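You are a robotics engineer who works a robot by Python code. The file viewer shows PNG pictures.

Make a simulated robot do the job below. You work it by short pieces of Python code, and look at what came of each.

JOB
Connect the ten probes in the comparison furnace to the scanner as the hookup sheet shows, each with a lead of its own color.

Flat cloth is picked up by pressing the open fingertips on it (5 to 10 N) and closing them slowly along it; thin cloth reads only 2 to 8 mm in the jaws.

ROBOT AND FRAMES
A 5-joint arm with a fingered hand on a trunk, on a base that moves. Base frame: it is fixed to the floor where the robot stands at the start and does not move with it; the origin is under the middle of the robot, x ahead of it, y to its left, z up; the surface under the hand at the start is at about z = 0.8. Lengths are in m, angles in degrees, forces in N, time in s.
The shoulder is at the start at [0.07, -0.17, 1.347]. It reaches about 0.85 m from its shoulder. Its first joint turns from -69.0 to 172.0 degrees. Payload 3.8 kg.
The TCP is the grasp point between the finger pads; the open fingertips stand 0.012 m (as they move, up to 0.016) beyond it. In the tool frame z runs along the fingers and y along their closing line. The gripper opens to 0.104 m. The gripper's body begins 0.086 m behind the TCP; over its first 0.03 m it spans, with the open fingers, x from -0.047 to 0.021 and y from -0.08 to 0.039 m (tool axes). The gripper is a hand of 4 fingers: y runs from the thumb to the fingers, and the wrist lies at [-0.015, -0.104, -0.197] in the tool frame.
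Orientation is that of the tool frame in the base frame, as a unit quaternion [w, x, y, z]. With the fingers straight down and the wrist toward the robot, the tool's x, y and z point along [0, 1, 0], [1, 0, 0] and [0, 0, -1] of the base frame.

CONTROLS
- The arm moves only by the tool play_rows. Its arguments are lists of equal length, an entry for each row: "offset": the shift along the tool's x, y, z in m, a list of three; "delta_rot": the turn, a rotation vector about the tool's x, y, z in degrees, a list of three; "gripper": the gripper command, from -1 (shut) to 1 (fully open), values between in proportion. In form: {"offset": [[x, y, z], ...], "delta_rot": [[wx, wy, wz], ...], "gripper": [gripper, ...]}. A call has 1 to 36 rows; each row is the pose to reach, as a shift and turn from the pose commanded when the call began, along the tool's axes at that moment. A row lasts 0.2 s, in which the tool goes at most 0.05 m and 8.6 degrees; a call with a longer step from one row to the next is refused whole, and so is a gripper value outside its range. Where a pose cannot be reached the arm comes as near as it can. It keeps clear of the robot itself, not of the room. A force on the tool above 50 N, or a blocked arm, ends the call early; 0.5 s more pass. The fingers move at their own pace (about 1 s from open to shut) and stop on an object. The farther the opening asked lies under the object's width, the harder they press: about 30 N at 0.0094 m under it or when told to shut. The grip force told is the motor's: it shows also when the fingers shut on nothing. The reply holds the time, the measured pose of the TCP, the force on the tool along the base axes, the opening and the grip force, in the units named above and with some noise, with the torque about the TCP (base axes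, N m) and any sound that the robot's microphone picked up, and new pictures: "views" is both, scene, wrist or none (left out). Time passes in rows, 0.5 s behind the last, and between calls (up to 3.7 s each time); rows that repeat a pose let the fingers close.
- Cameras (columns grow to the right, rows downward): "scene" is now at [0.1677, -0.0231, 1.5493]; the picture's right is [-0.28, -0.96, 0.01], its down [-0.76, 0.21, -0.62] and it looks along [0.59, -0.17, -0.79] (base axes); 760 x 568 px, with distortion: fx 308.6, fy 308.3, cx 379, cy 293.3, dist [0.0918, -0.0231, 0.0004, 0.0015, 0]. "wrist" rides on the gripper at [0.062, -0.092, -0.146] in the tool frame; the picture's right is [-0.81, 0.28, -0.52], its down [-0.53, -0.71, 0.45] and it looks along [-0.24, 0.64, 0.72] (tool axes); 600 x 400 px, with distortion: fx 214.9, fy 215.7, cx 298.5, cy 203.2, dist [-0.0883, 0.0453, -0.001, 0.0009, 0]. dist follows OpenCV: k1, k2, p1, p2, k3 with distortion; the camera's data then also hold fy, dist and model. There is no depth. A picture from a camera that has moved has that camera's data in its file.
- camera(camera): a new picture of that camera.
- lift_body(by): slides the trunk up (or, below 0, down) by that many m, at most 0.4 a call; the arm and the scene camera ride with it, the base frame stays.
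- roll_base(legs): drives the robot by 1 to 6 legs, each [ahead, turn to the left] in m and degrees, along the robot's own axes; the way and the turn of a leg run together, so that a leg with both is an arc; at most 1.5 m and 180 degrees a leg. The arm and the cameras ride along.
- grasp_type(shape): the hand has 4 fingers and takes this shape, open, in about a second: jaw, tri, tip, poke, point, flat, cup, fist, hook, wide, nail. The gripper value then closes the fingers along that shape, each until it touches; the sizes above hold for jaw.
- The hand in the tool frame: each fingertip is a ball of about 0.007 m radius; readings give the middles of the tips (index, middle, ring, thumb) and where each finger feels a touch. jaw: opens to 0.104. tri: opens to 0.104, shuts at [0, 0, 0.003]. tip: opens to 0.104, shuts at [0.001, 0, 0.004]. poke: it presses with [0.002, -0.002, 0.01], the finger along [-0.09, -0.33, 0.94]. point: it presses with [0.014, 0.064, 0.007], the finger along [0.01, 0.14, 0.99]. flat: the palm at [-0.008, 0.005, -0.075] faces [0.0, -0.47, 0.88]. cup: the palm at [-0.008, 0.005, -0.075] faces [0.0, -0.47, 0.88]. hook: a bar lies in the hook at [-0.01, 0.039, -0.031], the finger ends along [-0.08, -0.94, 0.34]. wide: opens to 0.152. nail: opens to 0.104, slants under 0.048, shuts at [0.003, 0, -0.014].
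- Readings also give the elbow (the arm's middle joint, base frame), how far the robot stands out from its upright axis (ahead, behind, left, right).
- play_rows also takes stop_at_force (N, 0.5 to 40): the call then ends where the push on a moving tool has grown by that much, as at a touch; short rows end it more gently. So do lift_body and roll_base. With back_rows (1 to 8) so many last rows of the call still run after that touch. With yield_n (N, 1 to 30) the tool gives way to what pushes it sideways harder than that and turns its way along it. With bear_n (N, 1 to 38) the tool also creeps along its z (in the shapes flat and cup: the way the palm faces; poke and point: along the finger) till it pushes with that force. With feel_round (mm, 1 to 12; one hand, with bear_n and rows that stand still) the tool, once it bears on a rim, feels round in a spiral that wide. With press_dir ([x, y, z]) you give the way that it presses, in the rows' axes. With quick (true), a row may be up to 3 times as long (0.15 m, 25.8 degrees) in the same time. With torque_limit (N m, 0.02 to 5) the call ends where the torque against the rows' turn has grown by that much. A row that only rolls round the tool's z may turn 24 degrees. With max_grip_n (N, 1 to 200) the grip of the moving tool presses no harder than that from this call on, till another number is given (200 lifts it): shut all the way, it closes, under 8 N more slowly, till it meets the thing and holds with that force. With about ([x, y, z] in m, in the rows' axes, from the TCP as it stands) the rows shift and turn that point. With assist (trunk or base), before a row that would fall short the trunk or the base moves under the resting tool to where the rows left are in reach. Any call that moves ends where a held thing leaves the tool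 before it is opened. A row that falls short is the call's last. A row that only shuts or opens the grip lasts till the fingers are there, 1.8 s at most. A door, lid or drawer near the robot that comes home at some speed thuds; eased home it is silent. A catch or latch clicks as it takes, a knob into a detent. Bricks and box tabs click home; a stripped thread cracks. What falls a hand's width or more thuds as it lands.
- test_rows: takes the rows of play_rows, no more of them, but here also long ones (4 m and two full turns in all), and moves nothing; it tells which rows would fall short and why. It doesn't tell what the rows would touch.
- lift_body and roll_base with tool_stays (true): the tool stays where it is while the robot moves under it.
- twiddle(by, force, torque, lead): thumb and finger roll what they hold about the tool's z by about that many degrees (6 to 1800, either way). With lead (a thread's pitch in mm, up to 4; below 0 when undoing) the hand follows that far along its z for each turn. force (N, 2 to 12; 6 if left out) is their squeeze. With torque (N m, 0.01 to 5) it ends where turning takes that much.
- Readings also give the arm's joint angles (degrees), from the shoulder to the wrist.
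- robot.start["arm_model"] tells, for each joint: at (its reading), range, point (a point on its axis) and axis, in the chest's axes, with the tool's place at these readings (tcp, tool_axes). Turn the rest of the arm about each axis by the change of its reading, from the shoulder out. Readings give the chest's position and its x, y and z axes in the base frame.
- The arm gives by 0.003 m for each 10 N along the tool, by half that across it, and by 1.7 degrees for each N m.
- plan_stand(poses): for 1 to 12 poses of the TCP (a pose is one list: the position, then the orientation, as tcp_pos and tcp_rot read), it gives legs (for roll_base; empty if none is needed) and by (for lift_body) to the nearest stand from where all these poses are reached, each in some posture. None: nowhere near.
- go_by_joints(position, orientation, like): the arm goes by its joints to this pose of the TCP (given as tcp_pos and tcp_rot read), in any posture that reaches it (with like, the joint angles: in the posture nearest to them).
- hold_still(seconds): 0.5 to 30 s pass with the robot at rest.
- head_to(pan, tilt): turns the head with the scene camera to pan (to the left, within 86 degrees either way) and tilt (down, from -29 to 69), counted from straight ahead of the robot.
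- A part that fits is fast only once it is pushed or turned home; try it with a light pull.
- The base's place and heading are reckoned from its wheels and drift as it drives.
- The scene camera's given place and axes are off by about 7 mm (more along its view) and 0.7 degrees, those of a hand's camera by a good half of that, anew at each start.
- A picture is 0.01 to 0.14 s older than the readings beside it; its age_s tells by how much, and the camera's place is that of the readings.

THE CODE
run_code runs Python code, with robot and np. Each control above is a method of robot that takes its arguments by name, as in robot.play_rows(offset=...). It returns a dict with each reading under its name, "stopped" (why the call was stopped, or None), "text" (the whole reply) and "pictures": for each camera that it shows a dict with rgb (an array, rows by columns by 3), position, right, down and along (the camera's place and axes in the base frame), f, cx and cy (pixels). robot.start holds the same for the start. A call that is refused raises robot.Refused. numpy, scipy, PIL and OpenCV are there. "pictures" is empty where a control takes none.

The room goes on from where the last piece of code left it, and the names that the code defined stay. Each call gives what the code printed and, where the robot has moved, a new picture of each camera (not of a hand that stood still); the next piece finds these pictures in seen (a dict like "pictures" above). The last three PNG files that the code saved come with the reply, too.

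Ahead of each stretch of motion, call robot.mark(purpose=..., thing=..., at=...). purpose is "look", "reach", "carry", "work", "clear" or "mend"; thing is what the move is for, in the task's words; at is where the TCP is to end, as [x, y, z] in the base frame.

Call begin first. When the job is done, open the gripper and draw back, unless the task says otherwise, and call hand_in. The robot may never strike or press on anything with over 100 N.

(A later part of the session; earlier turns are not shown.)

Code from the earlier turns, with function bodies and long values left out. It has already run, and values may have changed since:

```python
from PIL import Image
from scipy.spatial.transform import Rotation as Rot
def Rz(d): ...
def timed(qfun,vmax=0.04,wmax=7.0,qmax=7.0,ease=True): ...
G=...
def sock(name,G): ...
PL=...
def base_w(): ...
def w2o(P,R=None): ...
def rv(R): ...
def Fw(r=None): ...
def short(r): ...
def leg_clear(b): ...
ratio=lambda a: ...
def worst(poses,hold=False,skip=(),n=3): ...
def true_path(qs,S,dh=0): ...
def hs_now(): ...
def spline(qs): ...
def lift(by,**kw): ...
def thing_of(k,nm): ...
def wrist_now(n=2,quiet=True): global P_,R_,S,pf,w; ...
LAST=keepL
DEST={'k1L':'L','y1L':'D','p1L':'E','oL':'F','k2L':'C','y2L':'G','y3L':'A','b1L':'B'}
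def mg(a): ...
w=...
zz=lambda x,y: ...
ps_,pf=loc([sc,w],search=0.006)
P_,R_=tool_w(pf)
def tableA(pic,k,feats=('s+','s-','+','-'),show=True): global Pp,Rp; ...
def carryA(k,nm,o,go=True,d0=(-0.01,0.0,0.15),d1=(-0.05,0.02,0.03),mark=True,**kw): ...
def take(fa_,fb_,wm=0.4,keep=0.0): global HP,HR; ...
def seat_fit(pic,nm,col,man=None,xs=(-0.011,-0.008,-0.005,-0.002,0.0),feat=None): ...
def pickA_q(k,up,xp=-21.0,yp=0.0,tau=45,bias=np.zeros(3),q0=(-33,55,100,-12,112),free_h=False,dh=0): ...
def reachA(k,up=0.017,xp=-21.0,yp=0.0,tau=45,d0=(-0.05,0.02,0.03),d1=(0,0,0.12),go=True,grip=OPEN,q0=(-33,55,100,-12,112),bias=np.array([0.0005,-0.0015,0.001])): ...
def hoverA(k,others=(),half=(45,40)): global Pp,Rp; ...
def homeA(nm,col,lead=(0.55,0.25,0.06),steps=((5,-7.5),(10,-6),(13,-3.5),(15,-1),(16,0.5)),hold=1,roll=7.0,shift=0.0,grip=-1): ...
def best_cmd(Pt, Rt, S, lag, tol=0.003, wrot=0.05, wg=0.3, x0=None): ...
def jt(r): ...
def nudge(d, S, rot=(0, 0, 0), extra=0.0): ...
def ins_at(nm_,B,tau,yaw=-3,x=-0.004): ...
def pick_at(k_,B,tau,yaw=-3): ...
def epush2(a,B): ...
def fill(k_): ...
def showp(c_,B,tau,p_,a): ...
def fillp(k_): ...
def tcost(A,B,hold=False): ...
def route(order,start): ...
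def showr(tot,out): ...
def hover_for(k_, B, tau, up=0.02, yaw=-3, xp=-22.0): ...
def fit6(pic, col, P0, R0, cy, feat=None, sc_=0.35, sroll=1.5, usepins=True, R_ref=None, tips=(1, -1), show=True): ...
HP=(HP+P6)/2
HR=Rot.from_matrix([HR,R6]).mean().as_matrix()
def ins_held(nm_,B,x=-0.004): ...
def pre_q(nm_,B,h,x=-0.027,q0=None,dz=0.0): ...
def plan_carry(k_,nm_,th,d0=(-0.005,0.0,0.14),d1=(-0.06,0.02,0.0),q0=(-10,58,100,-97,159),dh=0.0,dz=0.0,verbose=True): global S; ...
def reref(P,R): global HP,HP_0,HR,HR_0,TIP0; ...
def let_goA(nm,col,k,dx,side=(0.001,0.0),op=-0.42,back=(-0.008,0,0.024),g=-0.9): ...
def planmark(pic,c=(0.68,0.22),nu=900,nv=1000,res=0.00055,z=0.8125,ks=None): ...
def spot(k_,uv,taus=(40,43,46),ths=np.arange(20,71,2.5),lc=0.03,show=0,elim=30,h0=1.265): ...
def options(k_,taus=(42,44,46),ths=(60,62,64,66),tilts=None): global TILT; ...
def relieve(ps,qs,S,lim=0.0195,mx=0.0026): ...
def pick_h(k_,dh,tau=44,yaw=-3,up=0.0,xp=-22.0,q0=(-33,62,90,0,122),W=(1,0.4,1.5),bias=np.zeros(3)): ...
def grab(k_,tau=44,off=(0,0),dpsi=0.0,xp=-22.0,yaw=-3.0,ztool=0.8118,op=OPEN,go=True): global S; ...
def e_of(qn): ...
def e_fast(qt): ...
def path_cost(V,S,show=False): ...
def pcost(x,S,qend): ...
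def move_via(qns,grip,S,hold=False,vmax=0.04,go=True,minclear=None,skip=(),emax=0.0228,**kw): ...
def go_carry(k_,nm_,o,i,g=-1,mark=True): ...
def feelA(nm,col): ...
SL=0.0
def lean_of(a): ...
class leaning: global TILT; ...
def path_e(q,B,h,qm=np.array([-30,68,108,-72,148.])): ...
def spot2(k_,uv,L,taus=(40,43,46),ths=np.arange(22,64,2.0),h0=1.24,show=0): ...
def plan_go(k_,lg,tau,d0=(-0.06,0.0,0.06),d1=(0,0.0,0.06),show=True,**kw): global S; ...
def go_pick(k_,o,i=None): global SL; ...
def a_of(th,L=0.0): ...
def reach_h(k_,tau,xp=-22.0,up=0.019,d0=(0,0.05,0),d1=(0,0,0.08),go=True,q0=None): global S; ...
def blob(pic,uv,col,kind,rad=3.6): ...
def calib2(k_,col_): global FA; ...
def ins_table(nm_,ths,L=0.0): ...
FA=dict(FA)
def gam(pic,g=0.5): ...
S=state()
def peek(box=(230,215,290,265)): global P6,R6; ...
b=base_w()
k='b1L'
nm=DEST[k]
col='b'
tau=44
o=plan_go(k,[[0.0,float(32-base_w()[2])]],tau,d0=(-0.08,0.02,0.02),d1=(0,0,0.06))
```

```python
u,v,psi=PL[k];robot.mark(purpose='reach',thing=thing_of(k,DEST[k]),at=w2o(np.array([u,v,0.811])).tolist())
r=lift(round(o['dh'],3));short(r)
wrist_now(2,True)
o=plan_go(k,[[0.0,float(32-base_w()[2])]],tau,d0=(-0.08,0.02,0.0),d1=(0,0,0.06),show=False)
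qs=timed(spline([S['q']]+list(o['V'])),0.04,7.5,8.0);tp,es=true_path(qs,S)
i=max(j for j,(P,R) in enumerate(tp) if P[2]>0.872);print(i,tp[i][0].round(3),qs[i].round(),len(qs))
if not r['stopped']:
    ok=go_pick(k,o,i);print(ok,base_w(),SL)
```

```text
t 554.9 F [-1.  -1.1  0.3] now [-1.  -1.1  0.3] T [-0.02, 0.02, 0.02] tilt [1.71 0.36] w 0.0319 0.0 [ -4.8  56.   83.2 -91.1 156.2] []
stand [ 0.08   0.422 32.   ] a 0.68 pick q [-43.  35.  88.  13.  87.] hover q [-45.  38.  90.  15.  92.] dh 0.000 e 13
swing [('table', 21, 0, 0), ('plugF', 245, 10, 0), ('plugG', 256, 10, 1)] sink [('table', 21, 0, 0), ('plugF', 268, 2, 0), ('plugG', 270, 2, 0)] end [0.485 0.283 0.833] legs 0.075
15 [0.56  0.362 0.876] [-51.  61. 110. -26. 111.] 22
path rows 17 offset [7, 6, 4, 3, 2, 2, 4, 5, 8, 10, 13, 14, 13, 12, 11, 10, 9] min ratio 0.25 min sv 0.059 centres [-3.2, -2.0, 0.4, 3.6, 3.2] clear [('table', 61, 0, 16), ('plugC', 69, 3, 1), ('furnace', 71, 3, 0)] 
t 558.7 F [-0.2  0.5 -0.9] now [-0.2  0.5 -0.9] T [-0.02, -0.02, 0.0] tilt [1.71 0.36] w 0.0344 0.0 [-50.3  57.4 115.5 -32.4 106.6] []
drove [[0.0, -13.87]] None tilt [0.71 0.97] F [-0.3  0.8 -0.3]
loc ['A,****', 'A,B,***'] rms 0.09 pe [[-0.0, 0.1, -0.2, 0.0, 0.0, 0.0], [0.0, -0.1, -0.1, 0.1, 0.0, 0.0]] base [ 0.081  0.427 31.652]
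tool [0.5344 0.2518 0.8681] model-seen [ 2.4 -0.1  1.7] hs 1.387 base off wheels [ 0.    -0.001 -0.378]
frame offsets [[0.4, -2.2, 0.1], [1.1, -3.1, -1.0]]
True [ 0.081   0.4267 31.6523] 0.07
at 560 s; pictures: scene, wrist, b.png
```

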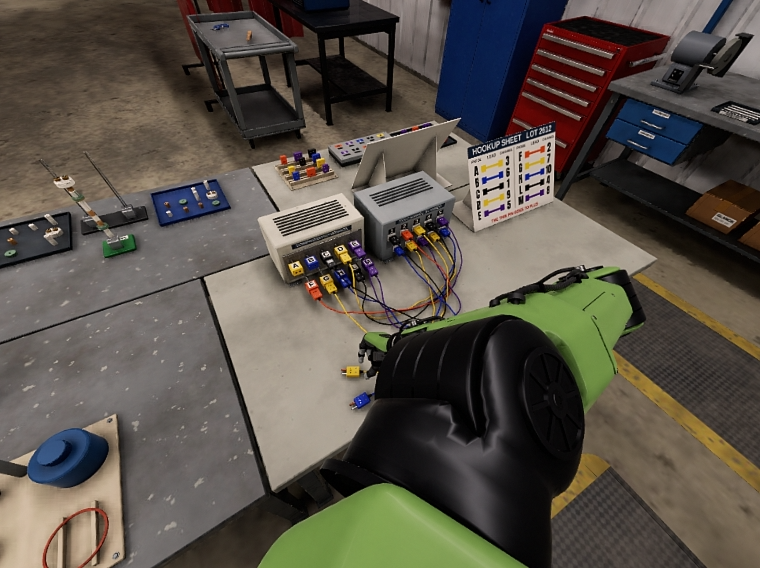

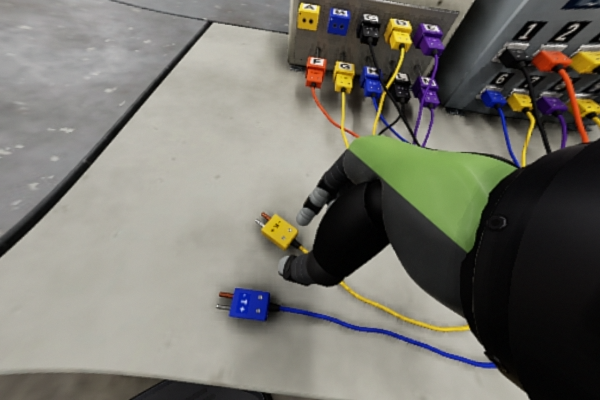

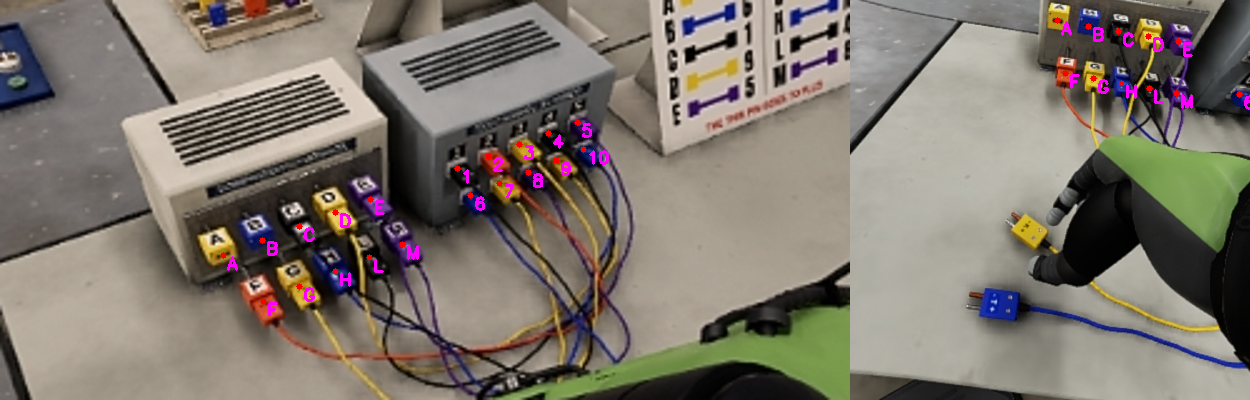

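```python
old=PL[k];oy=PL['y3L']
tableA(pf,'y3L');Image.open('a.png').save('c.png')
u,v,psi=PL['y3L'];d=Rz(psi)@np.array([0.0014,0.0009,0]);PL['y3L']=(u+d[0],v+d[1],psi);print(oy,PL['y3L'])
tableA(pf,k)
u,v,psi=PL[k];d=Rz(psi)@np.array([0.0012,0.0009,0]);PL[k]=(u+d[0],v+d[1],psi)
print(old,PL[k])
r=reach_h(k,tau,-22.0,d0=(-0.03,0.02,-0.01),d1=(0,0,0.05),go=False,q0=o['pick']['q'])
```

```text
y3L [ 0.5659  0.2705 60.9162] moved [ 0.6 -1.3 -1.4] res {'s+': [0.2, 0.0], 's-': [0.2, 0.1], '+': [-0.2, -0.4], '-': [-0.2, 0.2]}
tip centre in plug frame [-47.2  19.8  57.9] hand turn [ 5.2 21.9 20.2] [0.8693 0.869  0.8685 1.3892]
(np.float64(0.5653594792107882), np.float64(0.27181042013674156), np.float64(62.31763783610183)) (np.float64(0.5658153994074787), np.float64(0.27216647871823973), np.float64(60.91616944007554))
b1L [ 0.4871  0.2938 78.5452] moved [  1.6   2.8 -11.9] res {'s+': [0.1, -1.1], 's-': [-5.7, 0.5], '+': [4.1, -0.3], '-': [-0.1, 4.8]}
tip centre in plug frame [-47.  -54.1  57.9] hand turn [ 8.5 20.8  2.8] [0.8693 0.869  0.8685 1.3892]
(0.4855, 0.291, 90.4) (np.float64(0.4864090619022663), np.float64(0.29510867553344006), np.float64(78.54519291753289))
pick [-42.  33.  85.  17.  99.] [  6.8 -10.2   3.5] e 14 r 0.40 hover [  8.7 -12.8   4.5] e 14
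[-52.  61. 109. -22. 112.] [0.531 0.258 0.864] z [-0.07  0.46 -0.89] cam [0.47 0.26 1.04] e 18 r 0.23
[-52.  60. 107. -15. 111.] [0.519 0.266 0.862] z [-0.09  0.53 -0.84] cam [0.45 0.25 1.04] e 17 r 0.21
[-52.  57. 105.  -8. 111.] [0.509 0.273 0.861] z [-0.1  0.6 -0.8] cam [0.45 0.24 1.03] e 16 r 0.21
[-52.  54. 102.  -1. 110.] [0.5  0.28 0.86] z [-0.1   0.67 -0.74] cam [0.44 0.23 1.03] e 15 r 0.21
[-50.  50.  99.   6. 110.] [0.493 0.286 0.857] z [-0.08  0.73 -0.67] cam [0.42 0.22 1.02] e 14 r 0.23
[-48.  45.  94.  12. 109.] [0.489 0.289 0.848] z [-0.03  0.8  -0.6 ] cam [0.41 0.21 1.  ] e 14 r 0.27
[-45.  40.  89.  16. 108.] [0.488 0.291 0.836] z [ 0.02  0.83 -0.56] cam [0.41 0.21 0.98] e 14 r 0.32
[-44.  38.  87.  18. 107.] [0.488 0.291 0.829] z [ 0.05  0.84 -0.54] cam [0.4  0.21 0.98] e 14 r 0.34
[('table', 13, 8, 7), ('plugG', 224, 2, 0), ('plugF', 224, 1, 0)]
path rows 8 offset [18, 17, 16, 15, 14, 14, 14, 14] min ratio 0.21 min sv 0.160 centres [-1.2, -0.8, -0.8, -0.4, -0.8] clear [('table', 13, 8, 7), ('plugG', 224, 2, 0), ('plugF', 224, 1, 0)] 
NOT RUN
at 560 s; pictures: scene, wrist, c.png, a.png
```

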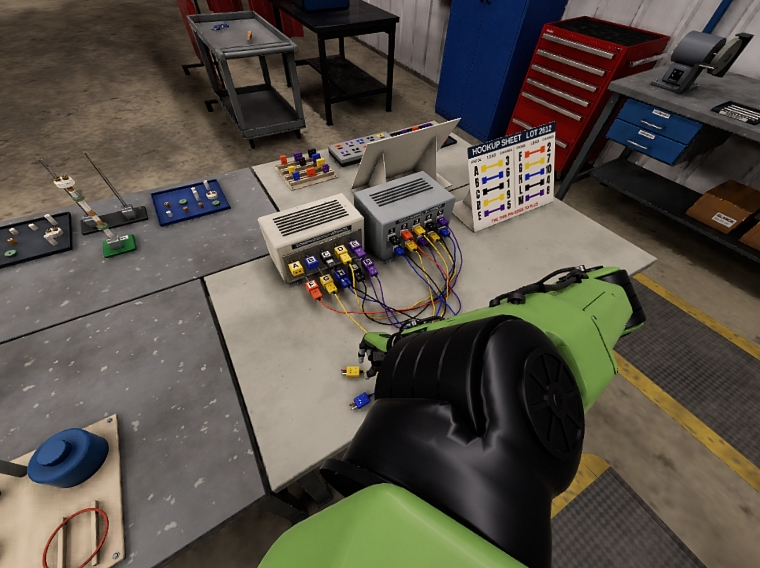

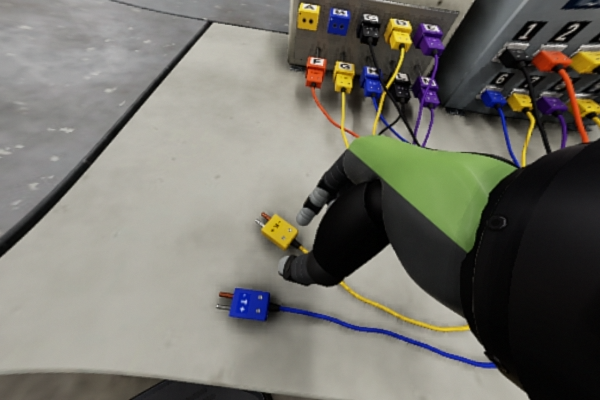

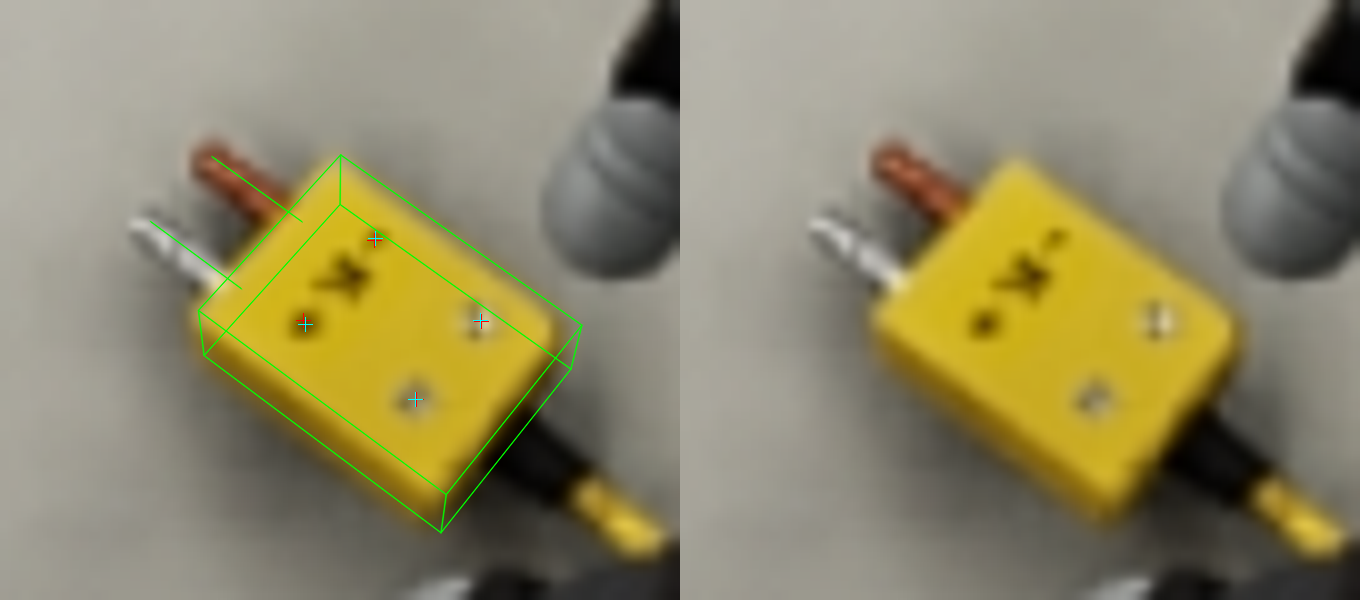

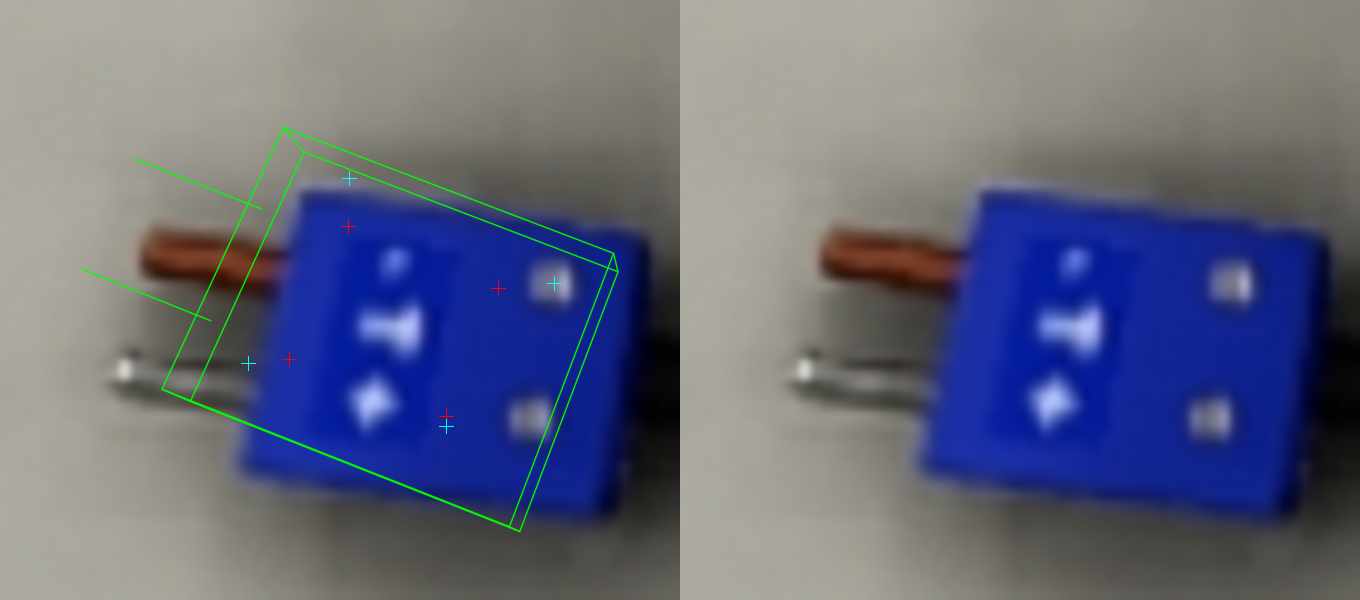

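```python
PL[k]=(0.4855,0.2868,90.4)
tableA(pf,k)
u,v,psi=PL[k];d=Rz(psi)@np.array([0.0012,0.0009,0]);PL[k]=(u+d[0],v+d[1],psi)
print(PL[k])
r=reach_h(k,tau,-22.0,d0=(-0.03,0.02,-0.01),d1=(0,0,0.05),go=False,q0=o['pick']['q'])
```

```text
b1L [ 0.4863  0.2871 91.7076] moved [0.8 0.3 1.3] res {'s+': [0.2, -0.0], 's-': [0.1, 0.1], '+': [-0.5, 0.1], '-': [-0.1, -0.2]}
tip centre in plug frame [-51.9 -46.9  57.9] hand turn [ 10.8  19.7 -10.2] [0.8693 0.869  0.8685 1.3892]
(np.float64(0.48532752362020487), np.float64(0.28826342477763006), np.float64(91.70764879311075))
pick [-44.  36.  89.  12.  86.] [-0.5  1.3 -0.3] e 15 r 0.37 hover [ 1.  -2.7  0.5] e 14
[-52.  61. 109. -22. 111.] [0.53  0.258 0.864] z [-0.08  0.45 -0.89] cam [0.46 0.26 1.04] e 17 r 0.23
[-52.  60. 107. -14. 108.] [0.516 0.266 0.862] z [-0.11  0.51 -0.85] cam [0.45 0.25 1.04] e 16 r 0.21
[-52.  58. 105.  -7. 106.] [0.505 0.274 0.861] z [-0.12  0.56 -0.82] cam [0.44 0.24 1.03] e 15 r 0.20
[-52.  55. 102.   1. 103.] [0.495 0.279 0.859] z [-0.12  0.62 -0.77] cam [0.42 0.23 1.02] e 15 r 0.20
[-50.  49.  97.   8.  99.] [0.489 0.283 0.851] z [-0.08  0.68 -0.73] cam [0.41 0.22 1.01] e 14 r 0.24
[-47.  44.  93.  13.  96.] [0.488 0.284 0.837] z [-0.03  0.72 -0.7 ] cam [0.4  0.22 0.99] e 14 r 0.28
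[-46.  42.  91.  14.  95.] [0.488 0.284 0.829] z [-0.    0.73 -0.69] cam [0.4  0.22 0.98] e 14 r 0.31
[('table', 20, 0, 6), ('plugF', 225, 2, 0), ('plugG', 225, 2, 0)]
path rows 7 offset [17, 16, 15, 15, 14, 14, 14] min ratio 0.20 min sv 0.161 centres [-1.2, -0.8, -0.8, -1.2] clear [('table', 20, 0, 6), ('plugF', 225, 2, 0), ('plugG', 225, 2, 0)] 
NOT RUN
at 560 s; pictures: scene, wrist, a.png
```

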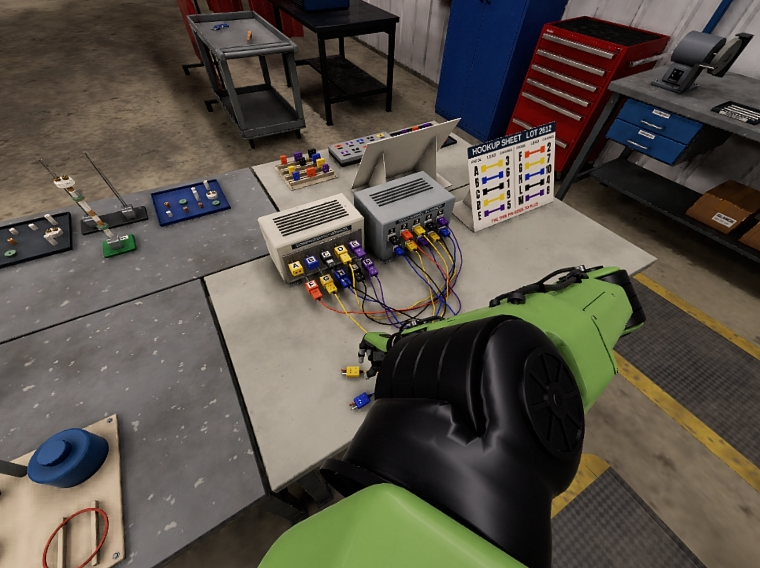

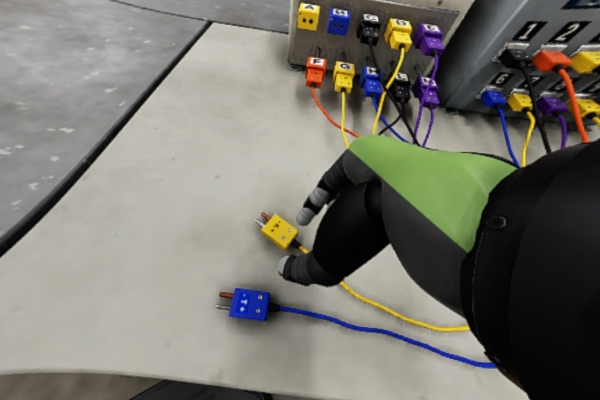

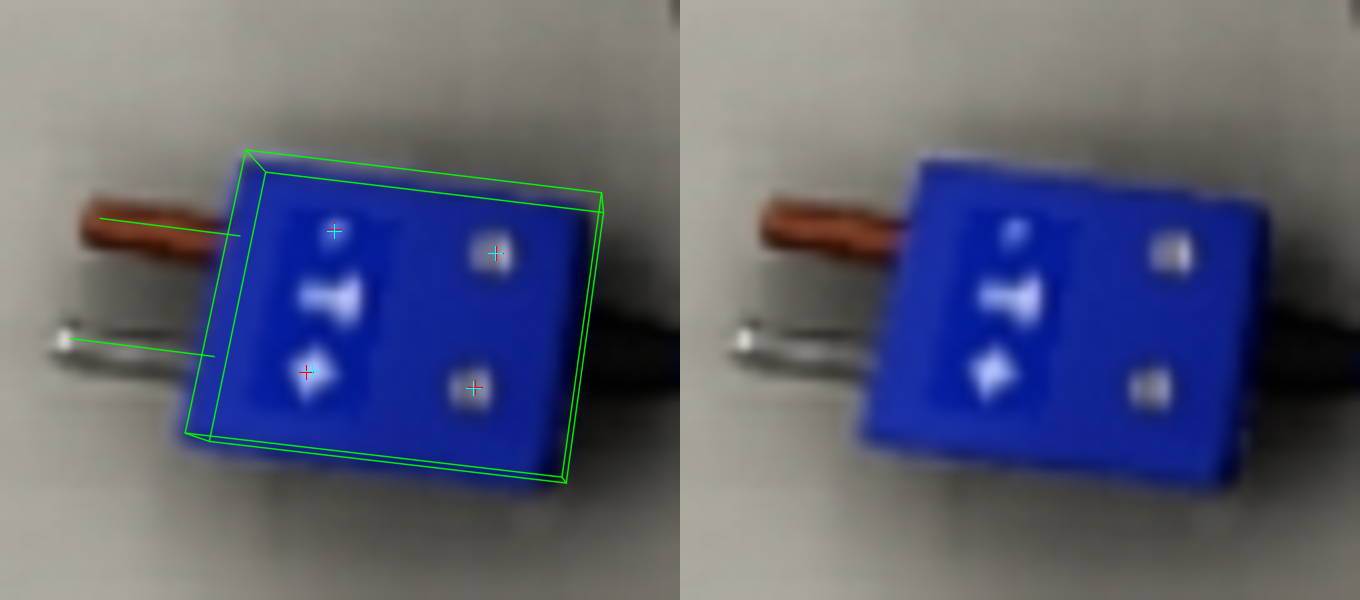

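```python
PL[k]=(PL[k][0],PL[k][1],91.3)
r=reach_h(k,tau,-22.0,d0=(-0.035,0.025,-0.015),d1=(0,0,0.05),go=True,q0=o['pick']['q'])
hoverA(k,('y3L',))
```

```text
pick [-44.  36.  89.  12.  87.] [-0.3  0.8 -0.2] e 15 r 0.37 hover [ 1.1 -3.2  0.7] e 14
path rows 7 offset [18, 16, 15, 15, 14, 14, 14] min ratio 0.21 min sv 0.161 centres [-1.2, -0.4, -0.8, -1.2] clear [('table', 20, 0, 6), ('plugF', 225, 2, 0), ('plugG', 225, 2, 0)] 
t 562.0 F [-0.2 -0.7  0.2] now [-0.2 -0.7  0.2] T [-0.02, -0.06, -0.01] tilt [0.72 0.99] w 0.0344 0.0 [-46.   38.3  90.7  14.9  91.8] []
loc ['A,B,'] rms 0.09 pe [[-0.0, 0.5, -0.1, 0.0, 0.0, 0.0]] base [ 0.081  0.427 31.702]
model-seen [ 3.8 -1.1 -0.3] [0.8332 0.8342 0.8318 1.3892]
tips in plug frame [[-21.4, -22.6, 21.9], [-20.0, 25.9, 24.2]]
at 562 s; pictures: scene, wrist, a.png
```

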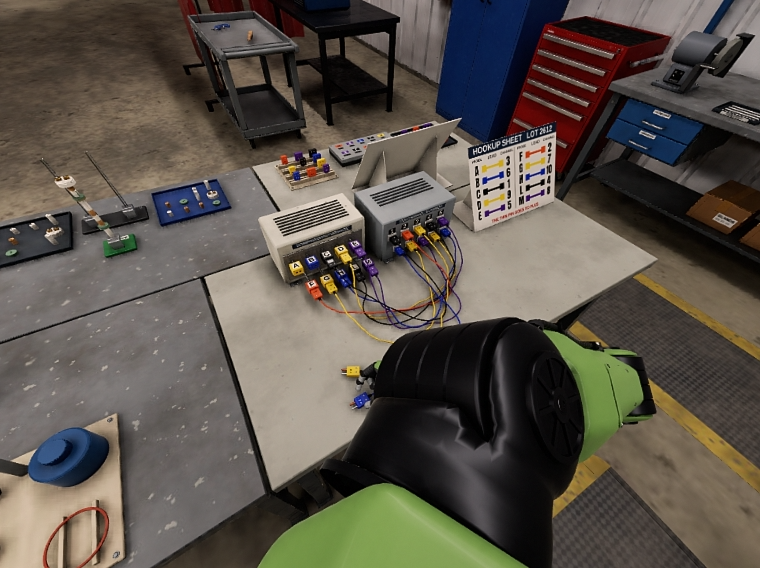

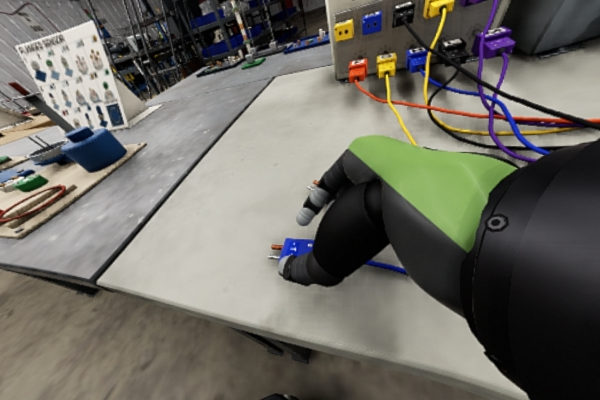

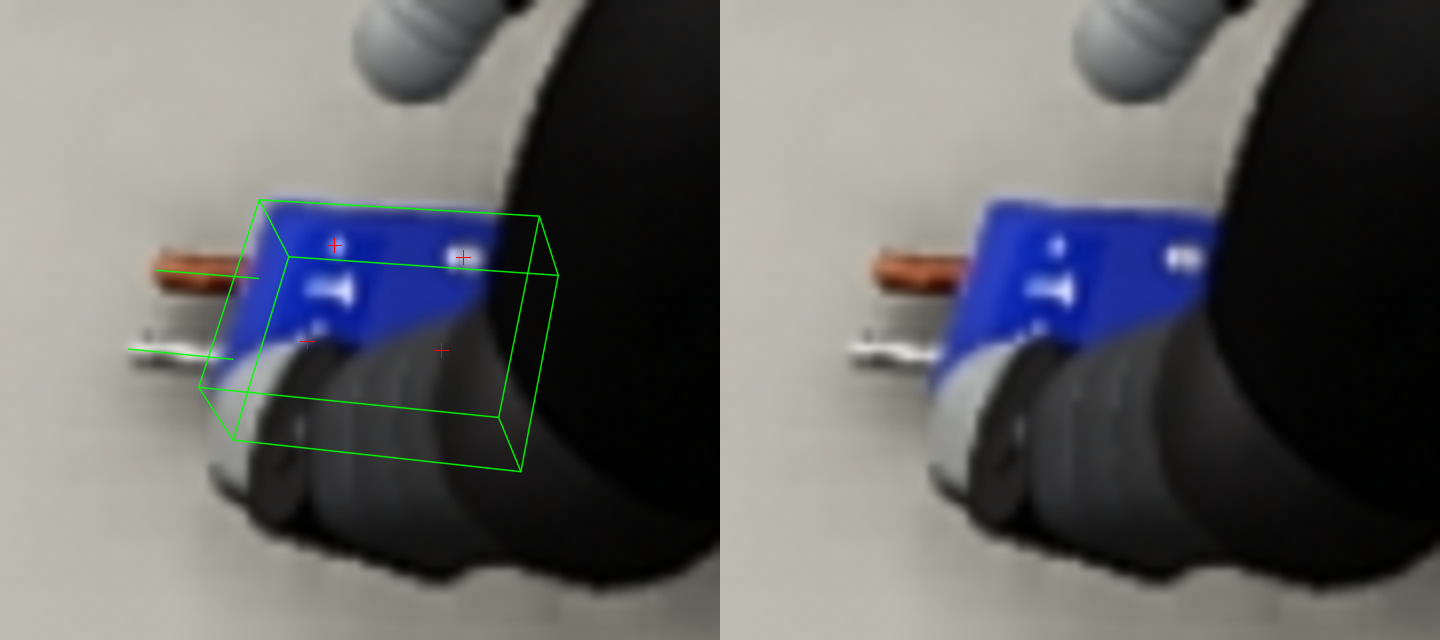

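```python
r=grab(k,tau,off=(0.0,0.0),dpsi=0.0,xp=-22.0,yaw=-3,ztool=0.8110)
if r is not None:
    tableA(pf,k)
```

```text
shift [-2.1 -0.9  0. ] dz -21.0 turn [-1.3  3.1 -0.7]
turn left [-0.3  0.9 -0.2] e 16
t 564.3 F [-0.1  0.1  0.1] now [ 0.4 -0.3 -0.7] T [0.0, -0.02, -0.02] tilt [0.73 0.98] w 0.0198 30.3 [-43.8  35.2  88.2  13.1  86. ] []
[[-0.0001, 0.0135, 0.0022], None, None, [0.0, -0.0107, 0.0033]]
b1L [ 0.4893  0.2868 88.1496] moved [ 3.9 -1.5 -3.2] res {'s+': [0.1, 0.1], 's-': [0.2, -0.1], '+': [-0.9, 0.1], '-': [-0.0, -0.1]}
tip centre in plug frame [-21.7   3.2   2.2] hand turn [-0.5  1.8  0.1] [0.8122 0.8131 0.8111 1.3892]
at 564 s; pictures: scene, wrist, a.png
```

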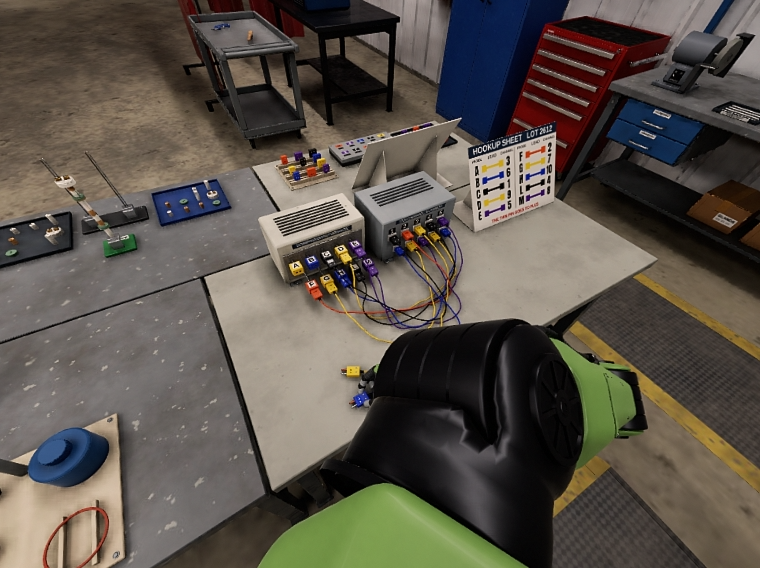

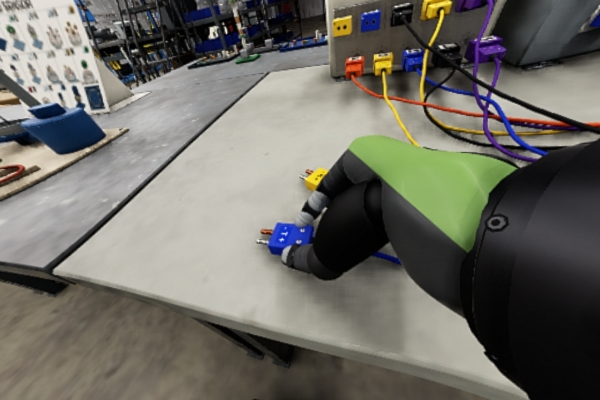

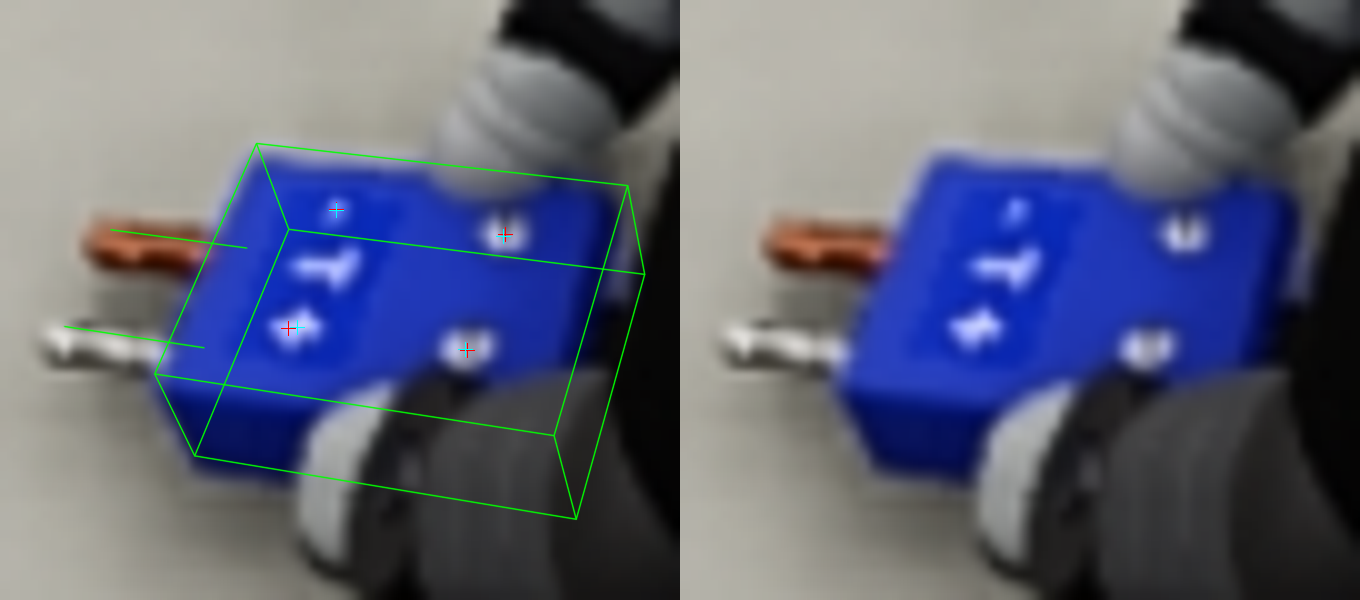

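```python
P6,R6=calib2(k,col)
print('table',(HP*1e3).round(1),'fit6',(P6*1e3).round(1),np.degrees(rv(HR.T@R6)).round(1))
print({a:np.round(np.array(FA[a])*1e3,1).tolist() for a in FA})
print([(R6.T@(np.array(t)-P6)*1e3).round(1) for t in LAST['touch'] if t is not None])
```

```text
b1L [ 0.4893  0.2868 88.055 ] moved [ 0.   0.  -0.1] res {'s+': [0.1, 0.1], 's-': [0.2, -0.1], '+': [-0.9, 0.1], '-': [-0.0, -0.1]}
tip centre in plug frame [-21.7   3.2   2.2] hand turn [-0.5  1.8  0.2] [0.8122 0.8131 0.8111 1.3892]
shift from marks [1.  1.5 2.8] pin res [-0.4 -0.3  0.4  2.6  0.1 -0.   0.1 -0.4]
{'s+': [-26.5, 5.8, 6.3], 's-': [-27.0, -6.0, 6.3], '+': [-11.5, 5.3, 6.3], '-': [-11.5, -7.2, 6.3]}
tips in plug [[-24.3, -15.0, 2.4], [-23.6, 18.9, 3.0]] tau 43.1 pin tip [26.   1.1 31.4]
fit6 [-0.3  1.   1.2  1.1  2.5 -2.4] sd [0.3 0.4 0.7 1.4 1.4 0.7] touch centre [-23.9   0.5   1.9] tau 45.7 pin tip [25.3  1.6 31.4] cost 10.8 [-0.  -0.3  0.5  2.1  0.1  0.   0.1 -1.6]
z of face, rear [np.float64(0.8065), np.float64(0.808)]
table [15.6  1.8 21.7] fit6 [15.3  1.7 21.2] [ 1.1  2.5 -2.4]
{'s+': [-26.5, 5.8, 6.3], 's-': [-27.0, -6.0, 6.3], '+': [-11.5, 5.3, 6.3], '-': [-11.5, -7.2, 6.3]}
[array([-24.4, -11.6,   2.6]), array([-23.4,  12.6,   1.2])]
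at 564 s; pictures: a.png
```

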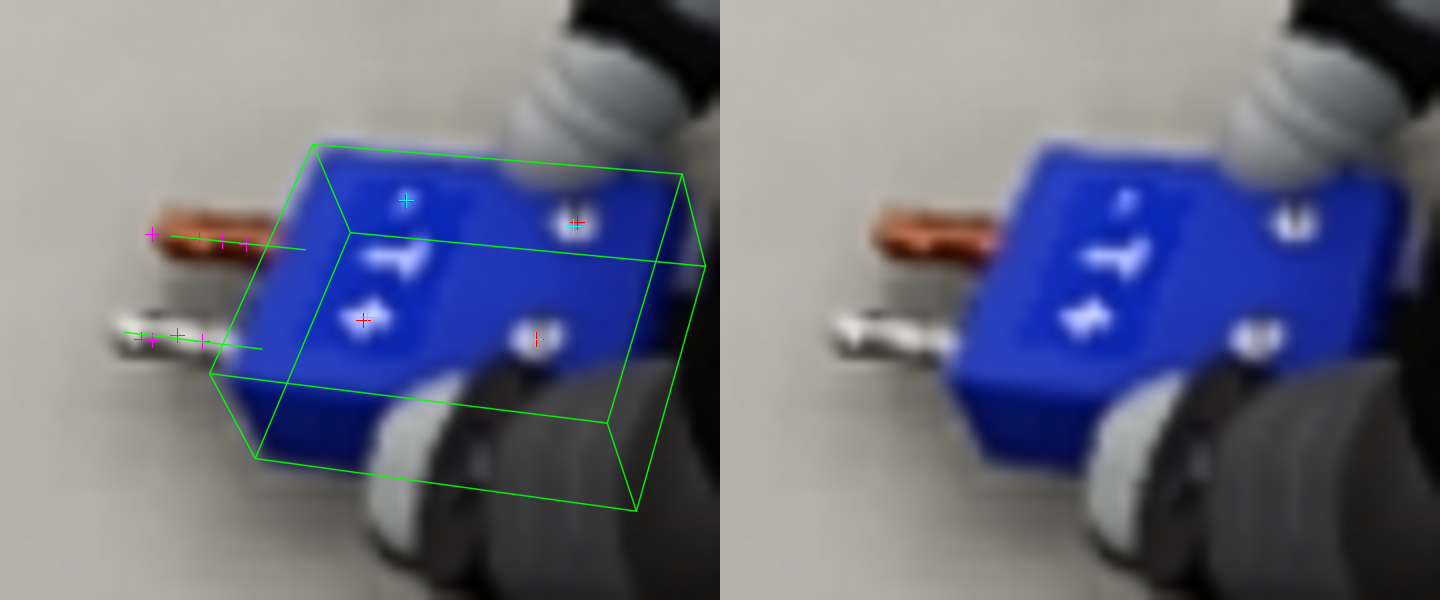

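```python
reref(0.5*HP+0.5*P6,Rot.from_matrix([HR,R6]).mean([0.5,0.5]).as_matrix())
print(np.degrees(np.arctan2(HR[2,0],HR[0,0])))
ins_table(nm,(44,45,46,47,48,49,50))
```

```text
44.409464080158955
44.0 (a 0.29): h 1.233 e 1/13 m 19
45.0 (a 0.26): h 1.249 e 0/13 m 20
46.0 (a 0.23): h 1.265 e 0/14 m 19
47.0 (a 0.20): h 1.279 e 3/16 m 17
48.0 (a 0.16): h 1.292 e 7/19 m 15
49.0 (a 0.13): h 1.305 e 11/22 m 13
50.0 (a 0.10): h 1.316 e 15/26 m 11 
now 1.387
at 564 s; pictures: none, as the robot has not moved
```

```python
o=plan_carry(k,nm,46.5,d0=(0.0,0.0,0.16),d1=(-0.07,0.02,-0.01),q0=(-6,57,92,-95,157),dh=-0.115)
```

```text
pre q [-10.  59.  93. -93. 161.] e 13 [-2.7 -1.9 -1.1] min sv 0.055
0 [-45.  41.  92.   9.  91.] now [0.493 0.304 0.814] psi 90 [('table', 7, 16, 0)] | swing [('table', 7, 16, 0)] | after [0.511 0.413 0.814] [('table', 7, 16, 0)] e 16
1 [-48.  47.  98.   1.  95.] now [0.496 0.303 0.83 ] psi 92 [('table', 23, 16, 0)] | swing [('table', 23, 16, 0)] | after [0.514 0.414 0.83 ] [('table', 23, 16, 0)] e 16
2 [-50.  52. 104.  -7.  99.] now [0.501 0.303 0.843] psi 93 [('table', 34, 16, 0)] | swing [('table', 34, 16, 0)] | after [0.519 0.414 0.843] [('table', 34, 16, 0)] e 16
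3 [-52.  56. 108. -14. 102.] now [0.508 0.301 0.852] psi 92 [('table', 43, 16, 0)] | swing [('table', 43, 16, 0)] | after [0.527 0.414 0.852] [('table', 43, 16, 0)] e 17
4 [-52.  60. 112. -22. 105.] now [0.518 0.296 0.86 ] psi 91 [('table', 50, 16, 0)] | swing [('table', 50, 16, 0)] | after [0.537 0.412 0.86 ] [('table', 50, 16, 0)] e 17
5 [-52.  63. 115. -30. 108.] now [0.532 0.289 0.868] psi 88 [('table', 57, 16, 0)] | swing [('table', 57, 16, 0)] | after [0.553 0.409 0.868] [('table', 57, 16, 0)] e 17
6 [-52.  65. 117. -38. 112.] now [0.549 0.278 0.875] psi 84 [('table', 64, 16, 0)] | swing [('table', 64, 16, 0)] | after [0.571 0.402 0.875] [('table', 64, 16, 0)] e 18
7 [-51.  67. 118. -45. 115.] now [0.569 0.265 0.886] psi 77 [('table', 74, 16, 0)] | swing [('table', 74, 16, 0)] | after [0.595 0.395 0.886] [('table', 74, 16, 0)] e 20
8 [-49.  68. 118. -53. 118.] now [0.591 0.245 0.898] psi 70 [('table', 87, 16, 0)] | swing [('table', 87, 16, 0)] | after [0.621 0.382 0.898] [('table', 87, 16, 0)] e 20
9 [-47.  68. 119. -60. 121.] now [0.611 0.224 0.914] psi 61 [('table', 103, 15, 0)] | swing [('table', 103, 15, 0)] | after [0.645 0.366 0.914] [('table', 103, 15, 0)] e 20
10 [-45.  68. 118. -66. 124.] now [0.625 0.198 0.929] psi 53 [('table', 117, 15, 0)] | swing [('table', 117, 15, 0)] | after [0.666 0.345 0.929] [('table', 117, 15, 0)] e 15
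11 [-43.  69. 117. -71. 127.] now [0.629 0.176 0.934] psi 47 [('table', 122, 15, 0)] | swing [('table', 122, 15, 0)] | after [0.675 0.324 0.934] [('table', 122, 15, 0)] e 3
12 [-40.  69. 116. -76. 130.] now [0.652 0.157 0.951] psi 38 [('table', 139, 15, 0)] | swing [('plugF', 131, 16, 6)] | after [0.702 0.312 0.951] [('plugF', 133, 16, 0)] e 4
13 [-38.  68. 114. -80. 133.] now [0.668 0.136 0.962] psi 29 [('table', 150, 15, 0)] | swing [('plugF', 125, 16, 6)] | after [0.722 0.296 0.962] [('plugF', 125, 16, 0)] e 1
14 [-35.  68. 112. -84. 136.] now [0.686 0.12  0.975] psi 21 [('plugD', 152, 16, 0)] | swing [('plugC', 118, 16, 5)] | after [0.744 0.285 0.975] [('plugF', 124, 16, 0)] e 3
15 [-31.  67. 109. -86. 139.] now [0.702 0.104 0.986] psi 15 [('plugE', 143, 16, 0)] | swing [('plugC', 106, 16, 5)] | after [0.764 0.273 0.986] [('plugC', 120, 16, 0)] e 5
16 [-28.  66. 106. -88. 142.] now [0.717 0.089 0.996] psi 9 [('plugE', 135, 16, 0)] | swing [('plugC', 99, 16, 5)] | after [0.783 0.263 0.996] [('plugC', 111, 16, 0)] e 7
17 [-24.  65. 103. -90. 145.] now [0.732 0.076 1.004] psi 4 [('plugE', 128, 15, 0)] | swing [('plugC', 95, 15, 5)] | after [0.8   0.254 1.004] [('plugC', 106, 16, 0)] e 9
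18 [-20.  63. 100. -90. 148.] now [0.746 0.064 1.01 ] psi -1 [('plugE', 123, 15, 0)] | swing [('plugC', 94, 15, 5)] | after [0.817 0.246 1.01 ] [('furnace', 100, 16, 0)] e 10
19 [-16.  62.  96. -91. 151.] now [0.76  0.055 1.014] psi -6 [('plugE', 118, 15, 0)] | swing [('furnace', 86, 16, 7)] | after [0.833 0.24  1.014] [('furnace', 86, 16, 0)] e 12
20 [-12.  60.  92. -91. 154.] now [0.773 0.047 1.017] psi -11 [('scanner', 110, 16, 0)] | swing [('furnace', 74, 16, 7)] | after [0.847 0.236 1.017] [('furnace', 74, 16, 0)] e 13
21 [ -9.  59.  90. -90. 156.] now [0.782 0.042 1.019] psi -14 [('scanner', 102, 16, 0)] | swing [('furnace', 66, 15, 7)] | after [0.857 0.234 1.019] [('furnace', 66, 15, 0)] e 14
22 [ -7.  58.  88. -90. 157.] now [0.786 0.041 1.019] psi -16 [('scanner', 98, 16, 0)] | swing [('furnace', 63, 15, 7)] | after [0.861 0.233 1.019] [('furnace', 63, 15, 0)] e 14
at 564 s; pictures: scene, wrist
```

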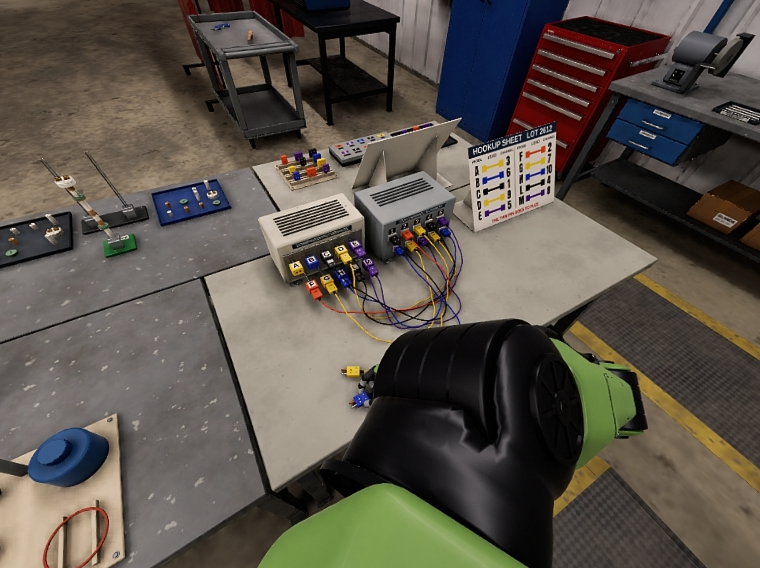

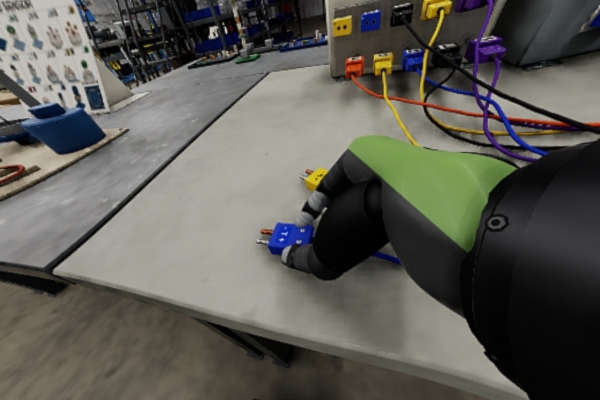

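```python
ok=go_carry(k,nm,o,12);print(ok,base_w(),LAST.get('touch'),LAST['finger_force'],Fw())
if ok:
    O,Rs=sock(nm,G)
    T=LAST['touch'];cy=(np.array(T[0])+T[3])/2
    P6,R6=fit6(w,col,HP,HR,cy,feat=FA,show=True);Image.open('a.png').save('c.png')
    print('old',(HP*1e3).round(1),'fit6',(P6*1e3).round(1),np.degrees(rv(HR.T@R6)).round(1))
```

```text
path rows 14 offset [16, 16, 17, 17, 17, 17, 18, 20, 20, 20, 16, 3, 3, 4] min ratio 0.22 min sv 0.054 centres [-0.8, -1.2, -1.2, -1.2] clear [('plugH', 164, 16, 13), ('plugG', 168, 16, 13), ('plugL', 168, 16, 13)] 
t 568.3 F [ 0.6 -0.6 -1.1] now [ 0.6 -0.6 -1.1] T [-0.01, -0.01, 0.01] tilt [0.73 0.98] w 0.0195 29.3 [-49.   76.8 121.1 -78.2 142.2] []
[[0.0007, 0.0137, 0.0028], None, None, [0.0009, -0.0107, 0.0024]] [-0.0001, 0.0179, 0.0039] [0.0005, -0.0155, 0.0014]
drove [[0.0, 14.786]] None tilt [1.79 0.32] F [ 0.9  0.7 -0.3]
loc ['A,***', 'A,B,'] rms 0.04 pe [[-0.0, 0.2, 0.1, 0.0, -0.0, 0.0], [0.0, -0.2, 0.3, -0.0, -0.0, -0.0]] base [ 0.081  0.423 46.688]
tool [0.6882 0.293  0.9746] model-seen [0.9 0.9 2.2] hs 1.387 base off wheels [-0.001  0.     0.39 ]
frame offsets [[0.4, -2.1, 0.1], [3.8, -0.8, 0.4]]
True [ 0.0809  0.4226 46.6875] [[0.0001, 0.0145, 0.0035], None, None, [0.0019, -0.0109, 0.0036]] 30.4 [ 0.9  0.7 -0.3]
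fit6 [-0.5  0.2  0.9 -1.2 -2.1  1.8] sd [0.3 0.3 0.5 1.2 0.9 0.6] touch centre [-22.4   0.4   1.7] tau 42.3 pin tip [26.9  0.2 29.5] cost 8.2 [-0.5  0.1 -0.7  2.6  0.1  0.1 -0.5 -0.1]
old [15.4  1.7 21.4] fit6 [16.4  0.9 19.9] [-1.2 -2.1  1.8]
at 570 s; pictures: scene, wrist, b.png, a.png, c.png
```

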